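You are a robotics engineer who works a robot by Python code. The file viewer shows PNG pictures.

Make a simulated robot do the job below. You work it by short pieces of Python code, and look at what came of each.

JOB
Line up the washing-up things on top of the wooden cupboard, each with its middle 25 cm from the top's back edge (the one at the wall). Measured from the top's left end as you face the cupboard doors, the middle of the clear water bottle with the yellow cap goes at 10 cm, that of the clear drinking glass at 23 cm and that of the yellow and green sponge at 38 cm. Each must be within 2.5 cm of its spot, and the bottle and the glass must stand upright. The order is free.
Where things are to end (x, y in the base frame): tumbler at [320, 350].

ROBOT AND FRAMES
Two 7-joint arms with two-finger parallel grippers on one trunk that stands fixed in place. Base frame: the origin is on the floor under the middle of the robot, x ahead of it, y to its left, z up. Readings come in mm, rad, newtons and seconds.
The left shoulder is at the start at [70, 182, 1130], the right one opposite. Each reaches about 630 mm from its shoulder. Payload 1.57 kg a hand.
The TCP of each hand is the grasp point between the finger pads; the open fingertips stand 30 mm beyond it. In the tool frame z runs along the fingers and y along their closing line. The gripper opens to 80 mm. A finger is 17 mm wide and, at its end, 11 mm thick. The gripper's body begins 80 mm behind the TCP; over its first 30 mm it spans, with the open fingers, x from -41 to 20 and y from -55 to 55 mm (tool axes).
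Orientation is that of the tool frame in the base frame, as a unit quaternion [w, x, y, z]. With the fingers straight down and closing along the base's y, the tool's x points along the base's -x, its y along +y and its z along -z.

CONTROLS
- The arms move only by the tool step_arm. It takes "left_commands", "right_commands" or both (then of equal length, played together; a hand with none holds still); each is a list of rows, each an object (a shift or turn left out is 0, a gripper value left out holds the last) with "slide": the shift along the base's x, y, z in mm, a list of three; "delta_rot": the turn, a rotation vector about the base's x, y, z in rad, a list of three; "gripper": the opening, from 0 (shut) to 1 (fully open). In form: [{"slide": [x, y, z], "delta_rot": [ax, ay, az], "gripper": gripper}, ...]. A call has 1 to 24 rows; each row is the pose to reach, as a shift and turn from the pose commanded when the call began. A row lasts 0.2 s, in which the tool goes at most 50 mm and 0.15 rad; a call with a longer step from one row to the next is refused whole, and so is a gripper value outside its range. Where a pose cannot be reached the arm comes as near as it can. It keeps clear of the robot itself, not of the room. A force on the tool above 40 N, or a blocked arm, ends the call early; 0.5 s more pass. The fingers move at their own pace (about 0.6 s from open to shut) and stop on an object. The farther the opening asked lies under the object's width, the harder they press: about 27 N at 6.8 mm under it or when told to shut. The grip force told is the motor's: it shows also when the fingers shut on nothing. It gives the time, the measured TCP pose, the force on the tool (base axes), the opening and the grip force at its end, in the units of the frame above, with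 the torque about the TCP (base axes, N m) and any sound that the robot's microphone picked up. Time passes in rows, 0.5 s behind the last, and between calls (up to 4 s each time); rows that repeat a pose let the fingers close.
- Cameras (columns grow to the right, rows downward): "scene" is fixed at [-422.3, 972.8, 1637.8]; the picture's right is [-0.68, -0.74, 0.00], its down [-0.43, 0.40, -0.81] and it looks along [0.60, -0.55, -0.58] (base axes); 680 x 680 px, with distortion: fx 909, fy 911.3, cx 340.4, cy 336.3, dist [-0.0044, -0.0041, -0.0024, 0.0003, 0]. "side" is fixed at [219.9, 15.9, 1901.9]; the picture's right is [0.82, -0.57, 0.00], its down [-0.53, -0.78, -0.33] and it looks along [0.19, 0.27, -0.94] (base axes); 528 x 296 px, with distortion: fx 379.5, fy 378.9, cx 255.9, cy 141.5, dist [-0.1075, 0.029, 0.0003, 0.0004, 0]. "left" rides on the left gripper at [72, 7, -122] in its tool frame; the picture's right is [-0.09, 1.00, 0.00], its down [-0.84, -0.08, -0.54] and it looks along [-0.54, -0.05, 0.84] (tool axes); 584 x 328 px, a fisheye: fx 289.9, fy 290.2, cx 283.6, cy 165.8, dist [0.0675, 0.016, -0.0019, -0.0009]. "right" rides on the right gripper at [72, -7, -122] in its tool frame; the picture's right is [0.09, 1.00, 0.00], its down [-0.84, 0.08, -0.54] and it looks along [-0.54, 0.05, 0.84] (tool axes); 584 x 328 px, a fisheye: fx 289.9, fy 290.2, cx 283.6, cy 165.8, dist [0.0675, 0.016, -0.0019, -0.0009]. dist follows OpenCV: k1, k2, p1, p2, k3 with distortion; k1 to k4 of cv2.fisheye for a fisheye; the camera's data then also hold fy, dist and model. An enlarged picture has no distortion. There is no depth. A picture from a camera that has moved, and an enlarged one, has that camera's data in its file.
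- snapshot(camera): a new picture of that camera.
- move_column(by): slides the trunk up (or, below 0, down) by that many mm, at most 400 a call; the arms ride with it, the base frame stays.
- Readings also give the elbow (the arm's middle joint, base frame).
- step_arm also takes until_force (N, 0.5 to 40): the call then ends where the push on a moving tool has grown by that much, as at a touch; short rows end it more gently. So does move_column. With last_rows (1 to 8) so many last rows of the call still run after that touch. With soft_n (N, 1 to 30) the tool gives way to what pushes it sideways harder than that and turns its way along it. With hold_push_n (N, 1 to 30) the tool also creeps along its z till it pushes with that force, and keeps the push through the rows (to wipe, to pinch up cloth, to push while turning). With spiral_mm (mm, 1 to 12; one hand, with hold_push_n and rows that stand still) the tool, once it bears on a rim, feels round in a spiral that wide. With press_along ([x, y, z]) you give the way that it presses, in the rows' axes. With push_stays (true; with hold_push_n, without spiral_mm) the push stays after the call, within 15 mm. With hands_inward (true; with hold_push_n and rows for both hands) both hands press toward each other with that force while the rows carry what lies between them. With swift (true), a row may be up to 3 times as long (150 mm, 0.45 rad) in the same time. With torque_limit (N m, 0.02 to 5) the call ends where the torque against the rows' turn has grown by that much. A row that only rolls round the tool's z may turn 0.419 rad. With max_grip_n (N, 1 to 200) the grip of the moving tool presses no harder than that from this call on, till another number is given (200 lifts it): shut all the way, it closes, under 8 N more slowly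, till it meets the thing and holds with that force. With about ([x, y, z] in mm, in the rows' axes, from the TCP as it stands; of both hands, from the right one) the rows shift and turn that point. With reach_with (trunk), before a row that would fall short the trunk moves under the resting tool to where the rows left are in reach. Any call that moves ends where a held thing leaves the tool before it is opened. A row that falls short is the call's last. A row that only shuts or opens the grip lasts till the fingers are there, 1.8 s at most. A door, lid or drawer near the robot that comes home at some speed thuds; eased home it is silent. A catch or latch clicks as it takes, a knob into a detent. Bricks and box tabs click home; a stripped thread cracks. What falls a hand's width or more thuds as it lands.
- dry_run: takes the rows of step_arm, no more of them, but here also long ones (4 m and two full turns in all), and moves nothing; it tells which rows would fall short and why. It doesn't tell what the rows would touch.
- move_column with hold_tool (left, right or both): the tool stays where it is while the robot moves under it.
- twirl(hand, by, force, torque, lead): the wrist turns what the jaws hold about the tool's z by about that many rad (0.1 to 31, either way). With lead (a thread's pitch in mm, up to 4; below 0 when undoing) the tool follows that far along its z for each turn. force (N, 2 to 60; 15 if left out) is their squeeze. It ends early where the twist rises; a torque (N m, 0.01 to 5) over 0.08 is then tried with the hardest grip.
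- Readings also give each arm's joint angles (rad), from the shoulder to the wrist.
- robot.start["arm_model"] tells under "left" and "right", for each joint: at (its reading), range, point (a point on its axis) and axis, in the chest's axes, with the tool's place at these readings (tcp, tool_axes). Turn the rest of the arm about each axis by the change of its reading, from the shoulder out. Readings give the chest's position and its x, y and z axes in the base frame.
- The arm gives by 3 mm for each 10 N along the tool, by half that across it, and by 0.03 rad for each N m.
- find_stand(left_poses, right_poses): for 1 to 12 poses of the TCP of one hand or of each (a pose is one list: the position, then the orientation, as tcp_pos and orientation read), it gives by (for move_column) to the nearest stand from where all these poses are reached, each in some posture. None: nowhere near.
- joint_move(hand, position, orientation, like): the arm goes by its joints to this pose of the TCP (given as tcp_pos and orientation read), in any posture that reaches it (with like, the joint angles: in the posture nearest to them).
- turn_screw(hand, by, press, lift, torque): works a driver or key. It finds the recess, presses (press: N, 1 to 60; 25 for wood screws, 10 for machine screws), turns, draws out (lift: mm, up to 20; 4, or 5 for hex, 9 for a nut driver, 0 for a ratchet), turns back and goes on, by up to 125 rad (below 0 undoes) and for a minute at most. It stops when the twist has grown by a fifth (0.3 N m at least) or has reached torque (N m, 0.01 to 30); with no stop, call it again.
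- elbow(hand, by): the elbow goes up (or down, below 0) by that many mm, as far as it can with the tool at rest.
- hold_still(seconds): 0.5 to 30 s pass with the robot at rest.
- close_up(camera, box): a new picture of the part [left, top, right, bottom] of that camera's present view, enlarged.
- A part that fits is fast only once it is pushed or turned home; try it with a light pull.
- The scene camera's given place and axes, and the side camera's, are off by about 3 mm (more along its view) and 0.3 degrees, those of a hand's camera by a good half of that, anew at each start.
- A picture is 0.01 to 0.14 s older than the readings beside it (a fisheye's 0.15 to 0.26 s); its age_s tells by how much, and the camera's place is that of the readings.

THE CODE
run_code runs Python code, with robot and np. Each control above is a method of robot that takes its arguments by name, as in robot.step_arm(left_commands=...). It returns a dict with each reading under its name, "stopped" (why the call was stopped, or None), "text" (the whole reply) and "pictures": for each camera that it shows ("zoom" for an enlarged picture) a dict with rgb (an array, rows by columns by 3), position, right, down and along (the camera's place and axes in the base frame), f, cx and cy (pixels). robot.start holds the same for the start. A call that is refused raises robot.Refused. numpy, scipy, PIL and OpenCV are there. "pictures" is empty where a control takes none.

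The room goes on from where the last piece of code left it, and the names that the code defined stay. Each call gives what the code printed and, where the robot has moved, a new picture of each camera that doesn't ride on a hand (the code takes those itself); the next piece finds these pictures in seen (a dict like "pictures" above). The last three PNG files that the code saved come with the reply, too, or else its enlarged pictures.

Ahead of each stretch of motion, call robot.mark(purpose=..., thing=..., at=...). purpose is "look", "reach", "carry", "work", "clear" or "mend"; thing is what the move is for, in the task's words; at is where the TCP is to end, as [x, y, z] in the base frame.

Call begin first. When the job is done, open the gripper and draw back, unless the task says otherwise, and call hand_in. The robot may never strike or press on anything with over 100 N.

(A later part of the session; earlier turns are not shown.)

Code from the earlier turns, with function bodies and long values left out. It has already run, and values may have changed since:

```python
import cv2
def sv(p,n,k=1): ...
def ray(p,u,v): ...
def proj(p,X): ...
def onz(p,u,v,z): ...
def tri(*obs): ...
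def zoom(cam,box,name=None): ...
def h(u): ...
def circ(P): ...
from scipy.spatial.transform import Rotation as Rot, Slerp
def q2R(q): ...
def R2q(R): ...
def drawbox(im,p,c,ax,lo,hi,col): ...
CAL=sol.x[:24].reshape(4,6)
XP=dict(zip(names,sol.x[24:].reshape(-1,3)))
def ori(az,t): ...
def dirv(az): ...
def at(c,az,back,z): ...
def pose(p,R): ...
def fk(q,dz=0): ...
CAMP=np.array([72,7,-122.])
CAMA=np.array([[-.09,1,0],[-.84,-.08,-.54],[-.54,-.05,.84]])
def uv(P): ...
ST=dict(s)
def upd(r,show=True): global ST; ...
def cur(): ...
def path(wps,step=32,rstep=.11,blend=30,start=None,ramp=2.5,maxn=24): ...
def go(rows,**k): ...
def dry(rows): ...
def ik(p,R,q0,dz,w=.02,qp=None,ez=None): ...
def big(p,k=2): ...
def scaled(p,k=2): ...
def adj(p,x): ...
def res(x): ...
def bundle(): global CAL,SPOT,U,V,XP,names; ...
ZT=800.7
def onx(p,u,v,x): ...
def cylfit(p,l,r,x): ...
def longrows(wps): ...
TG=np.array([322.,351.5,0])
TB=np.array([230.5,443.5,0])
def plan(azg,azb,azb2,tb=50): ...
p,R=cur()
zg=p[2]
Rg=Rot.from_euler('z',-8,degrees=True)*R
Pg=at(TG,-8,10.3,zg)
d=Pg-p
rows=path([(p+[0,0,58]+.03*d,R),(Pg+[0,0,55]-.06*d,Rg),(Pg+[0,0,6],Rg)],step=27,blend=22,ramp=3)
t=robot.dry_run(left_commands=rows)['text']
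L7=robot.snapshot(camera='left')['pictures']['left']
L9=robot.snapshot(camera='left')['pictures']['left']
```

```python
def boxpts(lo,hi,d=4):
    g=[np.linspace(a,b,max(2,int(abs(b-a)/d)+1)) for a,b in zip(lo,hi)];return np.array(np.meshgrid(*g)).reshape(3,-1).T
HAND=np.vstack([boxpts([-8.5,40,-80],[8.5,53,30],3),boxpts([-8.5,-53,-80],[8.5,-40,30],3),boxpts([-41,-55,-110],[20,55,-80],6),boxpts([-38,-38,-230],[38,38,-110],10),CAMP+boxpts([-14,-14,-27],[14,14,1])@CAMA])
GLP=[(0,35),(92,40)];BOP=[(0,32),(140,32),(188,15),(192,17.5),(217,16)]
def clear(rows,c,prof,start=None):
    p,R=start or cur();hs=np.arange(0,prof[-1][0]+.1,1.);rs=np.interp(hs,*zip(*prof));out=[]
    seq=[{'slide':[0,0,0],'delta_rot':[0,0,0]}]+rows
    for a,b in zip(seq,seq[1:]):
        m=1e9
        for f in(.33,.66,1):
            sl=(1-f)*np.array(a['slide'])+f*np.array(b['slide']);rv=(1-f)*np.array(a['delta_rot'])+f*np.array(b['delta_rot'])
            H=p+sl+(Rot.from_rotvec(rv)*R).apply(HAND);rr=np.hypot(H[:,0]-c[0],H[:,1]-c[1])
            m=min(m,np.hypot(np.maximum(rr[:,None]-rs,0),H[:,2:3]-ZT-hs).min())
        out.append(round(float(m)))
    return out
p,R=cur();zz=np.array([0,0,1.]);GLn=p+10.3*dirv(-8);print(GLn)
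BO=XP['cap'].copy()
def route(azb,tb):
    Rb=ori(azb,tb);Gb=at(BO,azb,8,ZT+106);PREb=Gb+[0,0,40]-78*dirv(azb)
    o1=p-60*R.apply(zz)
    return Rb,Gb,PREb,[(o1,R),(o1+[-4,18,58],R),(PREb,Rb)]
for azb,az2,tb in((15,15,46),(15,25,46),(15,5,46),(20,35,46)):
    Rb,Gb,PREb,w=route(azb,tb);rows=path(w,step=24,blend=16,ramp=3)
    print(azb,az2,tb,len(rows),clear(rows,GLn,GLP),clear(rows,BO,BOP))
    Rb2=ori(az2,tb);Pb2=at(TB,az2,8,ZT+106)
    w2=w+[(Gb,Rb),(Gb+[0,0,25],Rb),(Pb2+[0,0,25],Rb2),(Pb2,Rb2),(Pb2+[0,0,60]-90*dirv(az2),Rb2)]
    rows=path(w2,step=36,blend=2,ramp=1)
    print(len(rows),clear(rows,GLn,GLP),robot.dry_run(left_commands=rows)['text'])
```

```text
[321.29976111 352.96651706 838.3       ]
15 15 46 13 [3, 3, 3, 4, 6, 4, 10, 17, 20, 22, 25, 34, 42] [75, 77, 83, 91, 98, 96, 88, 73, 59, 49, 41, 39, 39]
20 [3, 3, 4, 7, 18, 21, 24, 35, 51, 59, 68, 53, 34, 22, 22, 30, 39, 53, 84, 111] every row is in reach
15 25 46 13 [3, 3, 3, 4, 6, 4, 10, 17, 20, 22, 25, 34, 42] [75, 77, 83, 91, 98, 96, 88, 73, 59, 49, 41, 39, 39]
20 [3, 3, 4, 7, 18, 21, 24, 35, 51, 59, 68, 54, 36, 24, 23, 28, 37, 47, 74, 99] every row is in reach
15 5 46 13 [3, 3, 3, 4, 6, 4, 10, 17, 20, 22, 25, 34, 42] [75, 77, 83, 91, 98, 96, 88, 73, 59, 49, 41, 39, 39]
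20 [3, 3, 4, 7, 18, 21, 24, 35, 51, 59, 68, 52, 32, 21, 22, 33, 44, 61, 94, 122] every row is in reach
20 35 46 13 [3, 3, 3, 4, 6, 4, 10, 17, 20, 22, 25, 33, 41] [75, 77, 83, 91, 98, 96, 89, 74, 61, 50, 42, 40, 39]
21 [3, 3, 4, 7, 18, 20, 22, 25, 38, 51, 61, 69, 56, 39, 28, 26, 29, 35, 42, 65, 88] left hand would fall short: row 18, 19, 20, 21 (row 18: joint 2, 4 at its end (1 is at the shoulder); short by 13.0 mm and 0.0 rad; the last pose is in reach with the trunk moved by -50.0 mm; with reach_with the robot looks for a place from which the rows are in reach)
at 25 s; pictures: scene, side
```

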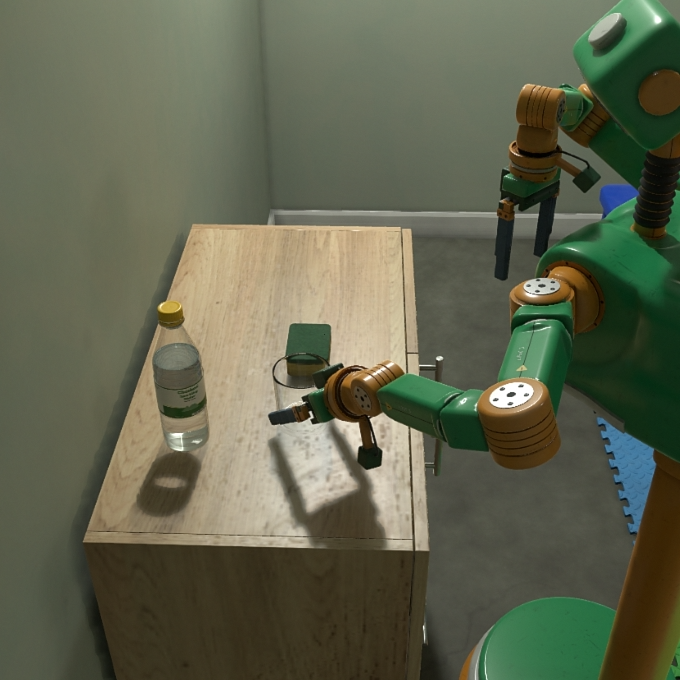

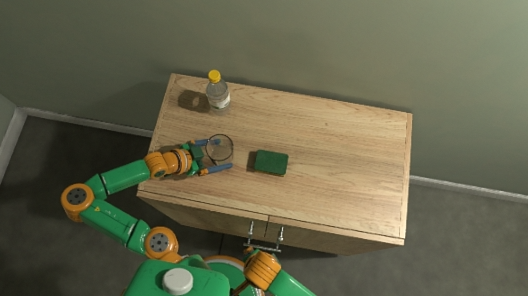

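```python
Rb,Gb,PREb,_=route(15,46)
o1=p-72*R.apply(zz)
rows=path([(o1,R),(o1+[-3,10,52],R),(PREb,Rb)],step=24,blend=16,ramp=3)
c=clear(rows,GLn,GLP);t=robot.dry_run(left_commands=rows)['text'];print(c,t)
if t.startswith('every') and min(c[4:])>=7:
    robot.mark(purpose='clear',thing='clear drinking glass',at=p.round().tolist())
    go([{'gripper':1.0}])
    if ST['left_opening']>78.5:
        robot.mark(purpose='reach',thing='clear water bottle with the yellow cap',at=Gb.round().tolist())
        go(rows)
        L10=robot.snapshot(camera='left')['pictures']['left'];im=big(L10)
        for hh,rr in((0,28),(60,31.5),(112,31.5)):
            t=np.linspace(0,2*np.pi,80);q=proj(scaled(adj(L10,CAL[2])),np.c_[BO[0]+rr*np.cos(t),BO[1]+rr*np.sin(t),np.full(80,ZT+hh)]);cv2.polylines(im,[np.int32(q)],True,(255,0,0),1)
        sv(im,'l10.png')
```

```text
[3, 3, 3, 4, 10, 13, 17, 19, 20, 22, 24, 26, 35, 42] every row is in reach
stopped None | time=25.6 tcp_pos=[312.4, 352.2, 838.7] orientation=[0.42, 0.061, 0.905, -0.031] wrist_force=[-0.8, 0.3, -0.5] ft_torque=[-0.01, 0.01, -0.03] opening=79.7 gripper_force=0.2 joint angles=[1.41, 2.199, -1.778, 2.288, 1.494, -0.386, -0.091] elbow=[-42.2, 374.1, 1043.5] chest position=[0.7, 1.5, 1028.4]
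  > left joints allow a turn about the tool's z of: [6.283, -3.142]
stopped None | time=28.7 tcp_pos=[324.4, 468.9, 948.0] orientation=[0.387, -0.119, 0.913, 0.052] wrist_force=[0.4, -0.6, -0.9] ft_torque=[-0.01, -0.01, 0.02] opening=79.7 gripper_force=0.1 joint angles=[1.023, 2.192, -1.026, 1.941, 1.784, -0.737, 0.14] elbow=[-19.7, 373.3, 1095.0] chest position=[0.9, 1.7, 1028.4]
  > left joints allow a turn about the tool's z of: [3.142, -3.665]
at 29 s; pictures: scene, side, l10.png
```

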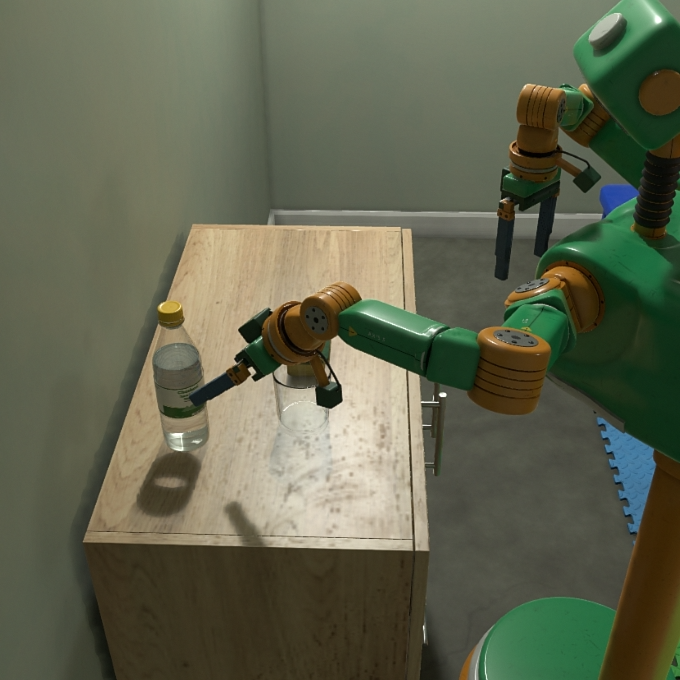

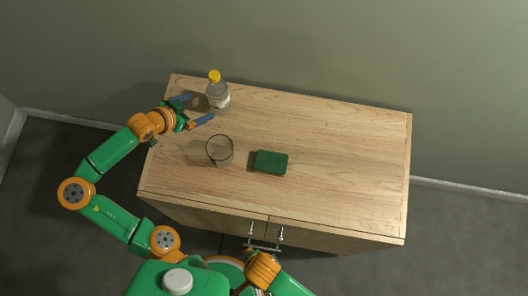

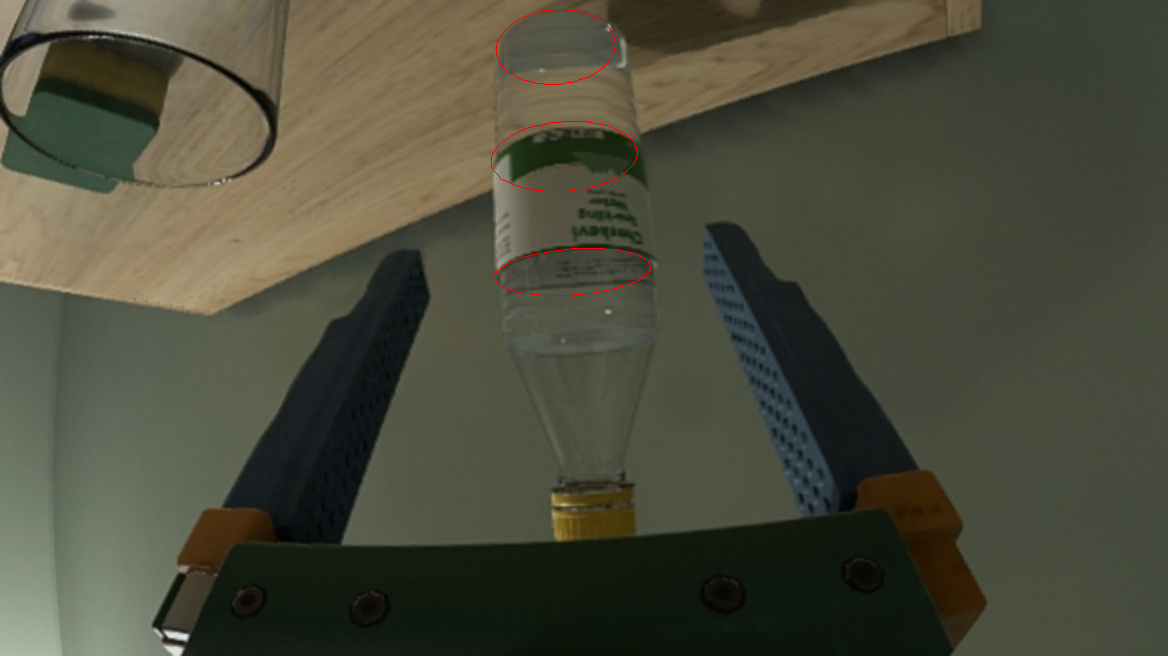

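```python
BO=XP['cap']+1.0*dirv(105)
Gb=at(BO,15,8,ZT+105)
rows=path([(Gb,Rb)],step=22)
t=robot.dry_run(left_commands=rows)['text'];print(t,clear(rows,BO,BOP),clear(rows,GLn,GLP))
if t.startswith('every'):
    robot.mark(purpose='reach',thing='clear water bottle with the yellow cap',at=Gb.round().tolist())
    go(rows+[dict(rows[-1]),dict(rows[-1],gripper=0.0)],max_grip_n=25)
    L11=robot.snapshot(camera='left')['pictures']['left'];sv(L11,'l11.png',2)
    sv(zoom('scene',[110,270,310,470]),'zs.png')
```

```text
every row is in reach [34, 26, 16, 9, 8, 8, 8] [46, 47, 50, 54, 59, 62, 62]
stopped None | time=32.2 tcp_pos=[396.2, 491.0, 905.4] orientation=[0.387, -0.121, 0.913, 0.049] wrist_force=[-0.2, 0.2, -0.2] ft_torque=[0.0, 0.09, 0.0] opening=60.5 gripper_force=26.5 joint angles=[0.876, 1.81, -0.93, 1.625, 1.588, -0.726, 0.187] elbow=[51.0, 397.9, 1066.1] chest position=[1.6, 3.1, 1027.1]
  > left joints allow a turn about the tool's z of: [3.142, -2.793]
at 32 s; pictures: scene, side, l11.png, zs.png
```

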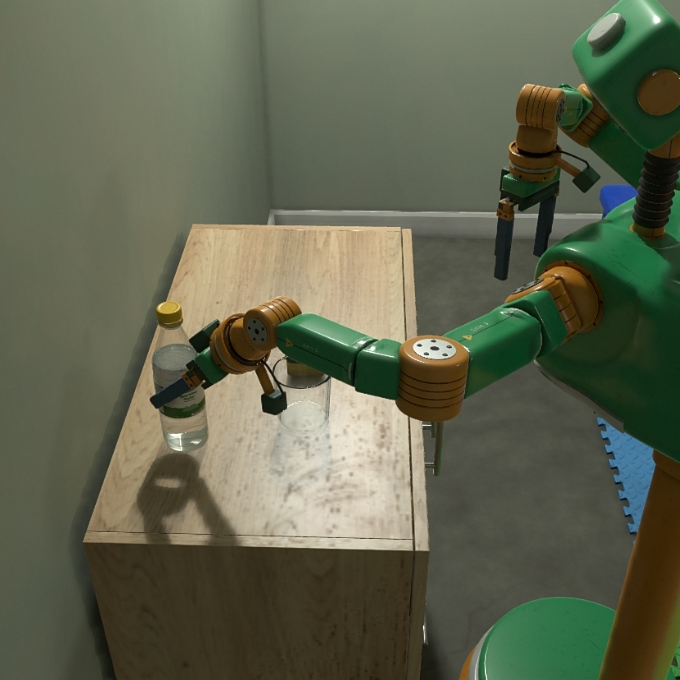

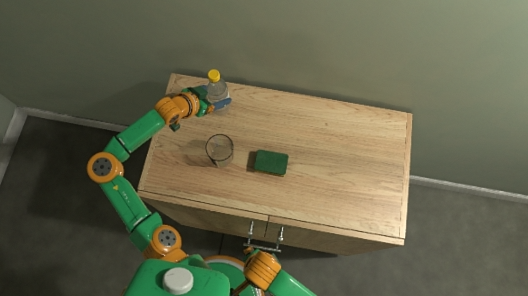

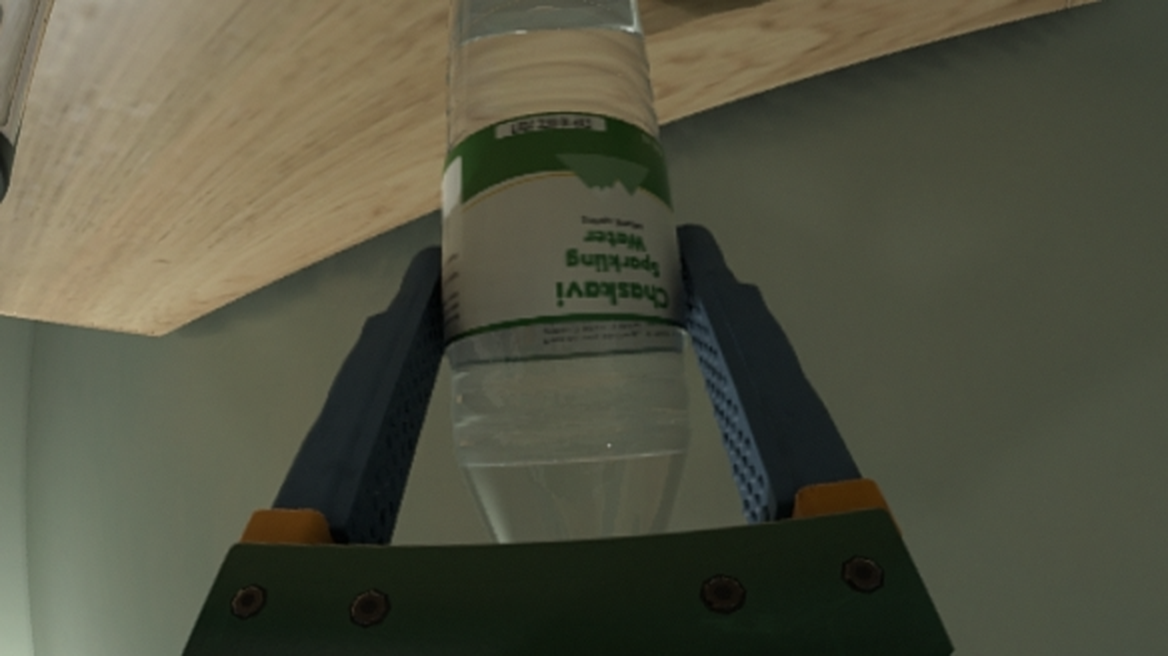

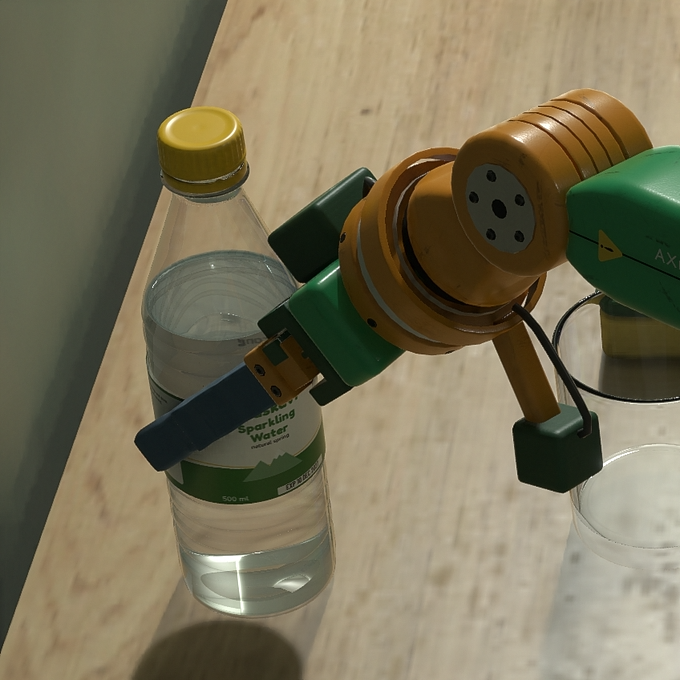

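```python
p,R=cur();zb=p[2]
Pb2=p+np.array([231-405.5,444.5-493,0]);d=Pb2-p
w=[(p+[0,0,28]+.03*d,R),(p+.55*d+[0,0,28]+9*dirv(105),R),(Pb2+[0,0,26]-.04*d,R),(Pb2+[0,0,6],R)]
rows=path(w,step=21,blend=16,ramp=3)
t=robot.dry_run(left_commands=path(w+[(Pb2,R),(Pb2+[0,0,60]-90*dirv(15),R)],step=21,blend=5,ramp=3))['text'];print(len(rows),t,clear(rows,GLn,GLP))
if t.startswith('every'):
    robot.mark(purpose='carry',thing='clear water bottle with the yellow cap',at=Pb2.round().tolist())
    go(rows)
    L12=robot.snapshot(camera='left')['pictures']['left'];sv(np.vstack([L11['rgb'],L12['rgb']]),'l12.png',2)
    print(Pb2)
```

```text
14 every row is in reach [63, 67, 73, 67, 57, 48, 40, 33, 29, 28, 31, 35, 35, 35]
stopped None | time=35.5 tcp_pos=[223.8, 441.3, 911.4] orientation=[0.388, -0.122, 0.912, 0.05] wrist_force=[-0.4, 0.3, -3.8] ft_torque=[0.02, 0.05, -0.01] opening=60.5 gripper_force=26.0 joint angles=[1.845, 2.562, -1.429, 2.262, 1.62, -1.136, -0.052] elbow=[-93.8, 319.5, 985.8] chest position=[0.7, 2.3, 1028.4]
  > left joints allow a turn about the tool's z of: [2.967, -2.967]
[221.7 442.5 905.4]
at 35 s; pictures: scene, side, l12.png
```

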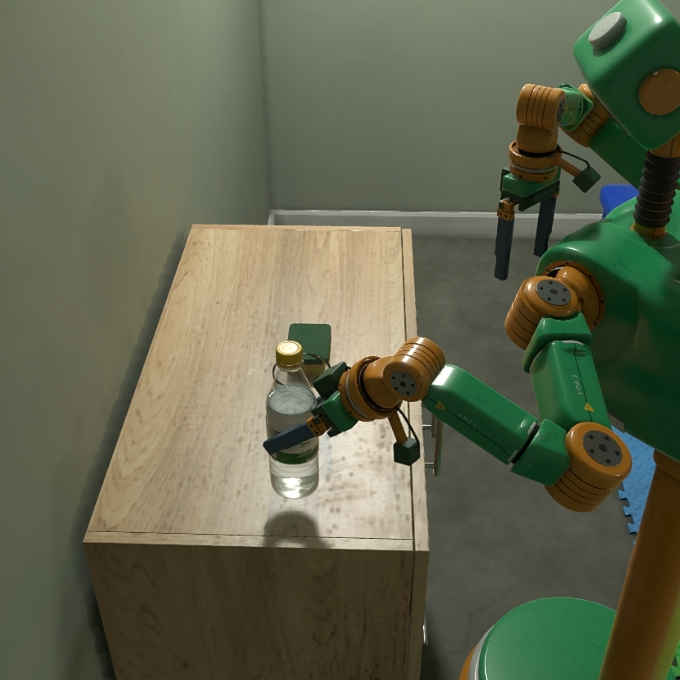

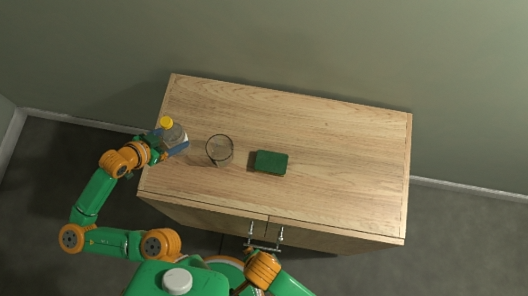

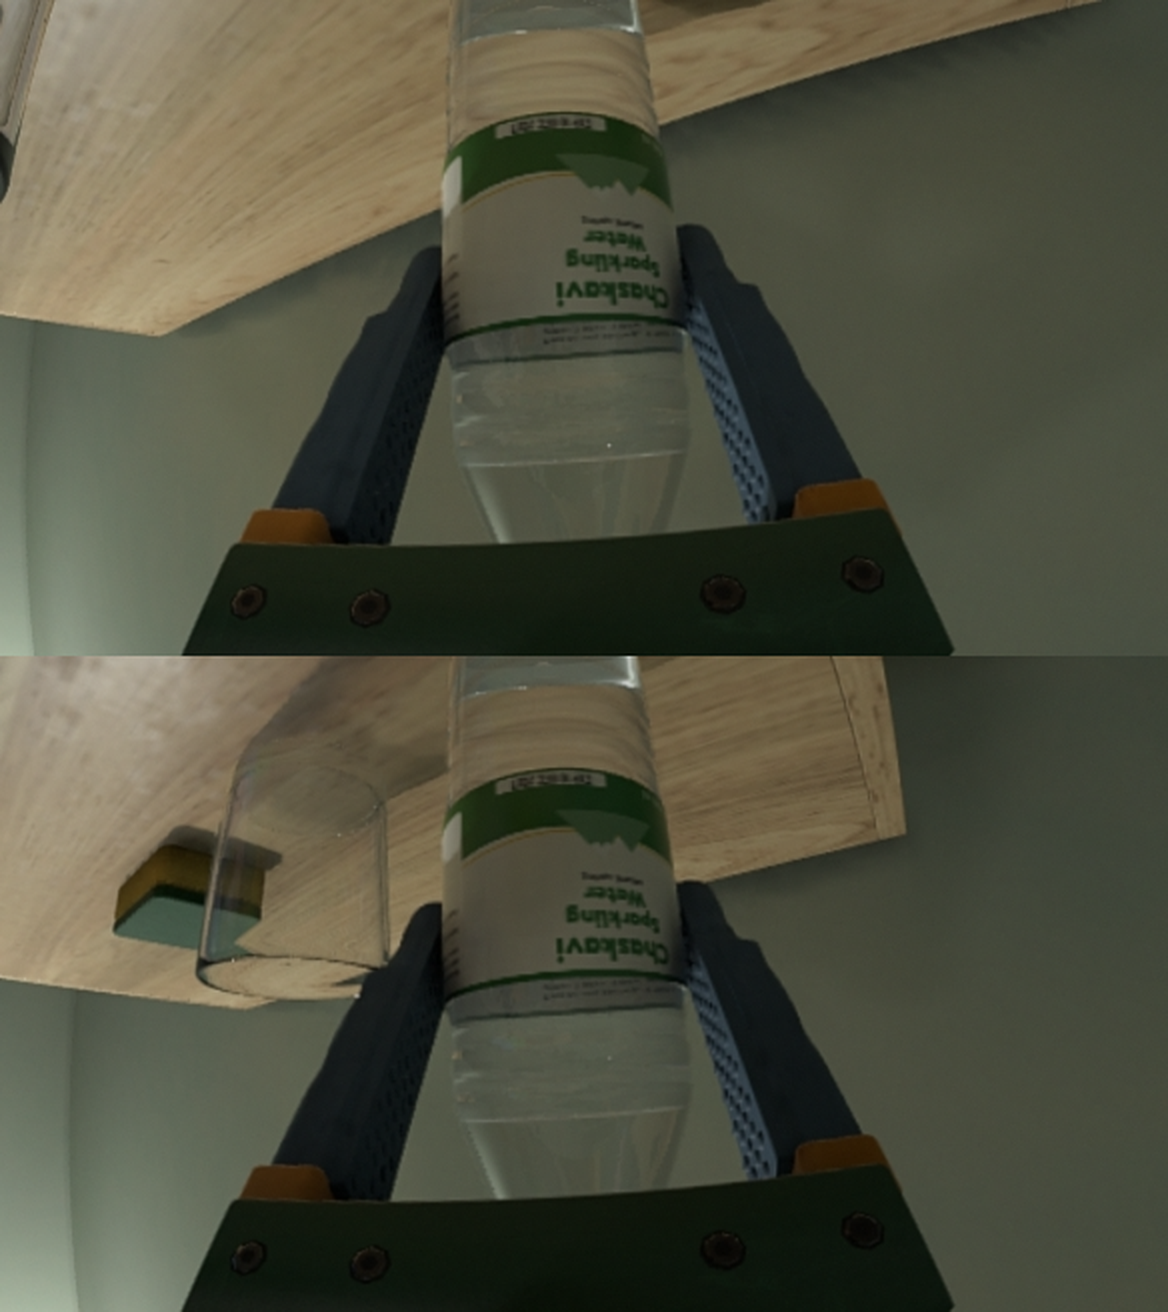

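```python
go([{'slide':[0,0,-1.5*k]} for k in range(1,8)],until_force=4.5)
p,R=cur();BOn=p+9*dirv(15)
OUT=p+[0,0,60]-100*dirv(15)
rows=path([(OUT,R)],step=17,ramp=3)
print(len(rows),robot.dry_run(left_commands=rows)['text'],clear(rows,BOn,BOP))
q=np.array(ST['left_joint angles'])
for rw in rows:
    q,e=ik(p+rw['slide'],R,q,-102);P=fk(q,-102)[0];print(q.round(2),round(e,1),P[3].round(),P[5].round())
sv(zoom('scene',[200,320,400,520]),'zs.png')
```

```text
stopped stopped in row 7 (left hand): the force on the tool changed by as much as was asked; the commanded pose now lies on the row's line, as far along as the tool got | time=37.5 tcp_pos=[221.3, 440.2, 905.3] orientation=[0.389, -0.123, 0.912, 0.051] wrist_force=[-0.1, 0.1, -4.3] ft_torque=[0.01, 0.05, 0.01] opening=60.5 gripper_force=26.3 joint angles=[2.089, 2.56, -1.468, 2.272, 1.527, -1.337, -0.065] elbow=[-79.0, 321.8, 946.1] chest position=[-0.0, 2.5, 1027.4]
  > left joints allow a turn about the tool's z of: [2.793, -2.967]
  > stopped in row 7 (left hand): the force on the tool changed by as much as was asked; the commanded pose now lies on the row's line, as far along as the tool got
10 every row is in reach [8, 8, 8, 9, 13, 22, 32, 43, 52, 58]
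[ 2.53  2.54 -1.51  2.26  1.38 -1.72 -0.12] 0.0 [-27. 324. 893.] [  73.  400. 1052.]
[ 2.56  2.54 -1.47  2.27  1.39 -1.79 -0.13] 0.0 [-23. 324. 890.] [  66.  398. 1056.]
[ 2.56  2.54 -1.4   2.28  1.44 -1.84 -0.13] 0.0 [-25. 324. 891.] [  54.  395. 1064.]
[ 2.54  2.53 -1.31  2.28  1.5  -1.89 -0.12] 0.0 [-29. 324. 894.] [  40.  391. 1072.]
[ 2.52  2.53 -1.22  2.28  1.57 -1.95 -0.12] 0.0 [-33. 325. 897.] [  27.  388. 1081.]
[ 2.48  2.53 -1.13  2.27  1.64 -1.98 -0.11] 0.0 [-40. 324. 903.] [  13.  384. 1089.]
[ 2.4   2.54 -1.03  2.25  1.72 -1.98 -0.11] 0.6 [-52. 322. 911.] [  -0.  381. 1098.]
[ 2.33  2.54 -0.96  2.22  1.78 -1.98 -0.11] 3.6 [-62. 321. 921.] [  -9.  379. 1108.]
[ 2.29  2.54 -0.92  2.2   1.81 -1.98 -0.11] 5.7 [-67. 321. 927.] [ -14.  378. 1114.]
[ 2.28  2.54 -0.91  2.2   1.82 -1.98 -0.11] 6.5 [-68. 321. 929.] [ -16.  378. 1116.]
at 37 s; pictures: scene, side, zs.png
```

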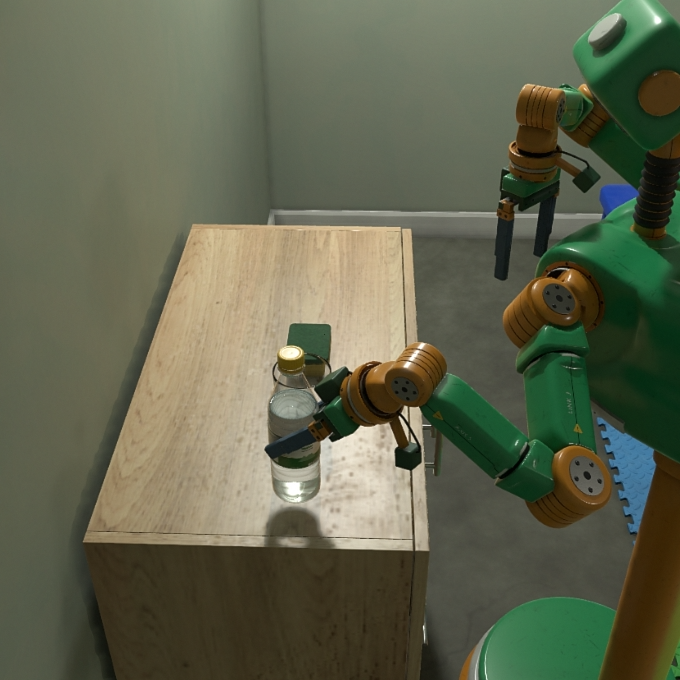

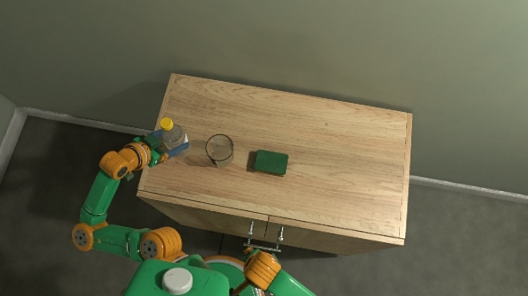

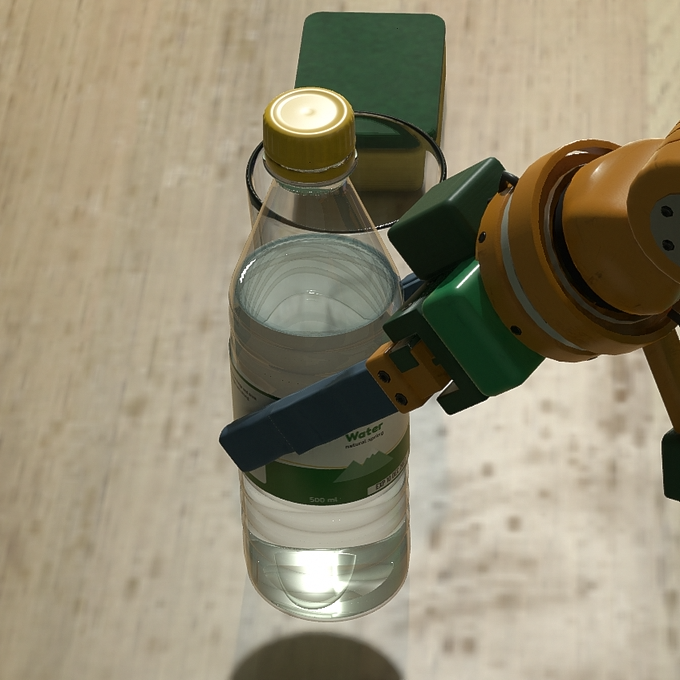

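```python
Ro=ori(-3,44);OUT=p+[0,0,85]-100*dirv(13)
rows=path([(OUT,Ro)],step=19,ramp=3)
c=clear(rows,BOn,BOP);t=robot.dry_run(left_commands=rows)['text'];print(len(rows),t,c)
q=np.array(ST['left_joint angles']);ok=True
for rw in rows:
    q,e=ik(p+rw['slide'],Rot.from_rotvec(rw['delta_rot'])*R,q,-102);P=fk(q,-102)[0];print(q.round(2),round(e,1),P[3].round(),P[5].round());ok&=e<1
if ok and t.startswith('every') and min(c)>=6:
    robot.mark(purpose='clear',thing='clear water bottle with the yellow cap',at=OUT.round().tolist())
    go([{'gripper':1.0}]+rows)
    F1=zoom('side',[140,100,300,190]);sv(F1,'f1.png',2)
    F2=zoom('scene',[200,310,400,510],'f2.png')
    L13=robot.snapshot(camera='left')['pictures']['left'];sv(L13,'l13.png',2)
```

```text
10 every row is in reach [8, 8, 7, 7, 10, 16, 25, 38, 48, 53]
[ 2.44  2.54 -1.5   2.26  1.42 -1.65 -0.12] 0.0 [-39. 324. 902.] [  72.  401. 1053.]
[ 2.43  2.53 -1.45  2.24  1.46 -1.69 -0.14] 0.0 [-40. 326. 904.] [  65.  403. 1059.]
[ 2.41  2.51 -1.36  2.21  1.54 -1.75 -0.18] 0.0 [-43. 328. 909.] [  53.  406. 1070.]
[ 2.39  2.49 -1.27  2.17  1.63 -1.82 -0.22] 0.0 [-45. 331. 916.] [  39.  409. 1083.]
[ 2.36  2.46 -1.17  2.12  1.71 -1.89 -0.26] 0.0 [-47. 335. 923.] [  25.  413. 1096.]
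[ 2.33  2.43 -1.08  2.06  1.78 -1.96 -0.29] 0.0 [-49. 339. 931.] [  11.  417. 1109.]
[ 2.23  2.43 -0.99  1.99  1.87 -1.98 -0.34] 0.0 [-59. 339. 945.] [  -2.  420. 1122.]
[ 2.12  2.44 -0.92  1.93  1.95 -1.98 -0.39] 0.0 [-69. 336. 958.] [ -13.  423. 1133.]
[ 2.06  2.45 -0.88  1.9   1.99 -1.98 -0.42] 0.0 [-76. 334. 967.] [ -20.  425. 1139.]
[ 2.04  2.46 -0.87  1.88  2.01 -1.98 -0.43] 0.0 [-78. 333. 969.] [ -22.  425. 1141.]
stopped None | time=40.9 tcp_pos=[127.4, 418.0, 988.3] orientation=[0.376, 0.024, 0.926, -0.008] wrist_force=[-0.4, 0.0, -0.4] ft_torque=[0.01, 0.04, 0.0] opening=79.7 gripper_force=0.1 joint angles=[1.972, 2.505, -0.88, 1.904, 2.051, -1.899, -0.456] elbow=[-88.1, 324.9, 975.4] chest position=[0.3, 2.3, 1028.0]
  > left joints allow a turn about the tool's z of: [2.618, -3.491]
at 41 s; pictures: scene, side, f1.png, f2.png, l13.png
```

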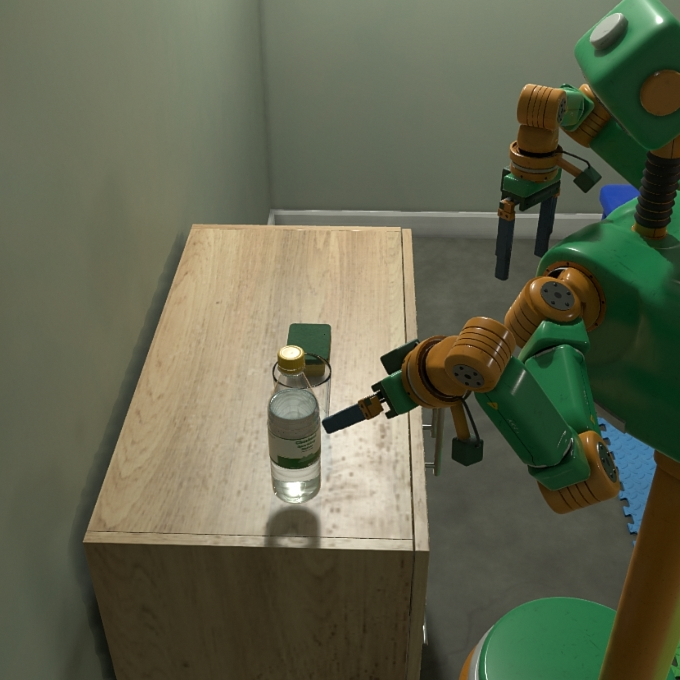

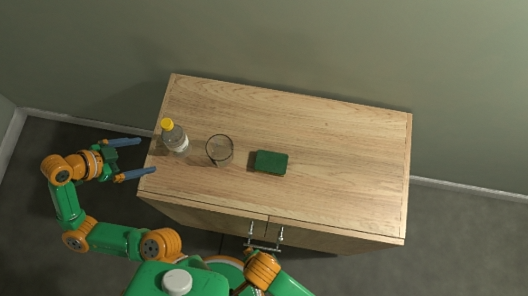

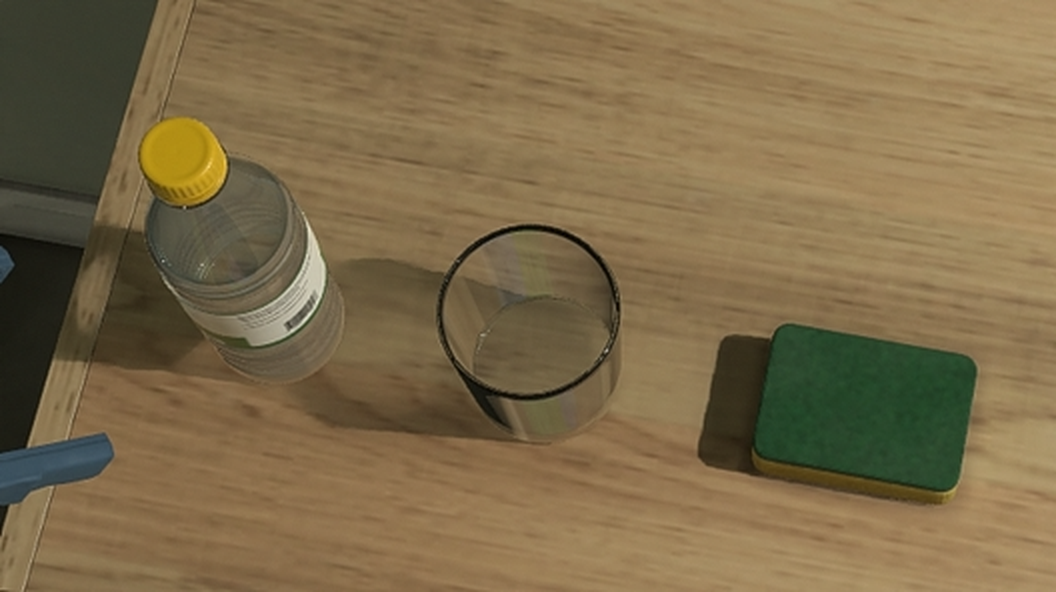

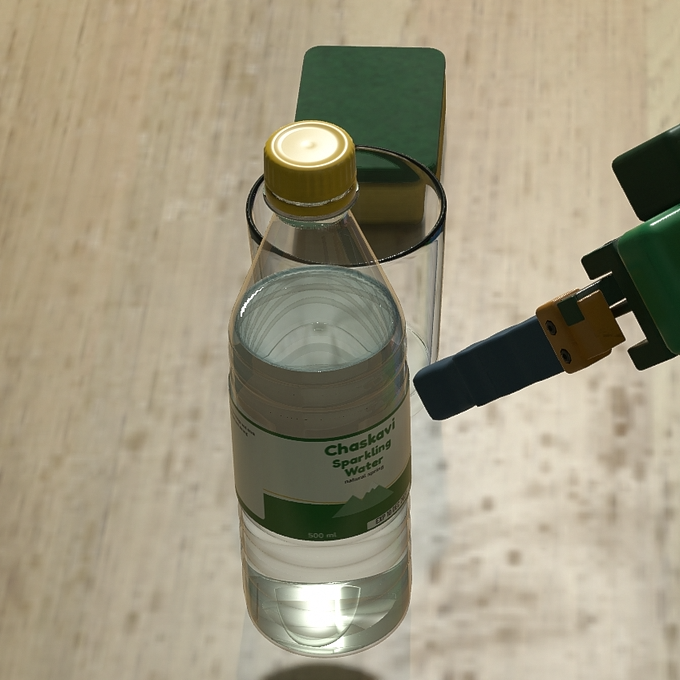

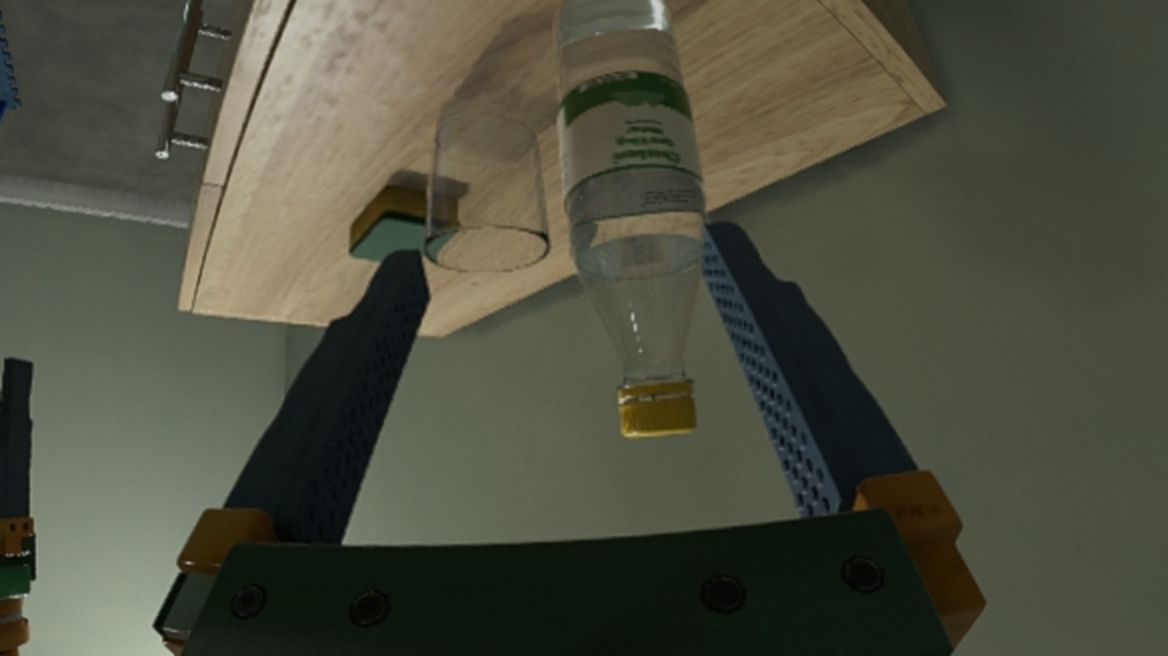

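```python
a=adj(F1,CAL[1]);b=adj(F2,CAL[0])
for n,o in {'bottle':((180,151),(310,144)),'glass':((529,311),(346,205)),'sponge':((866,407),(367,105))}.items():
    X,e=tri((a,h(o[0][0]),h(o[0][1])),(b,*o[1]));print(n,X,e,'from left, from back, height',uv(X).round(1))
```

```text
bottle [ 232.3  442.3 1016.5] [0.1, 0.1] from left, from back, height [[101.7 251.9 215.7]]
glass [322.1 351.9 892.1] [0.2, 0.2] from left, from back, height [[229.1 252.6  91.3]]
sponge [429.8 247.3 832.6] [0.8, 0.8] from left, from back, height [[379.3 250.7  31.8]]
at 41 s; pictures: none, as the robot has not moved
```

Request:
hand_in()

```text
Handed in.
```

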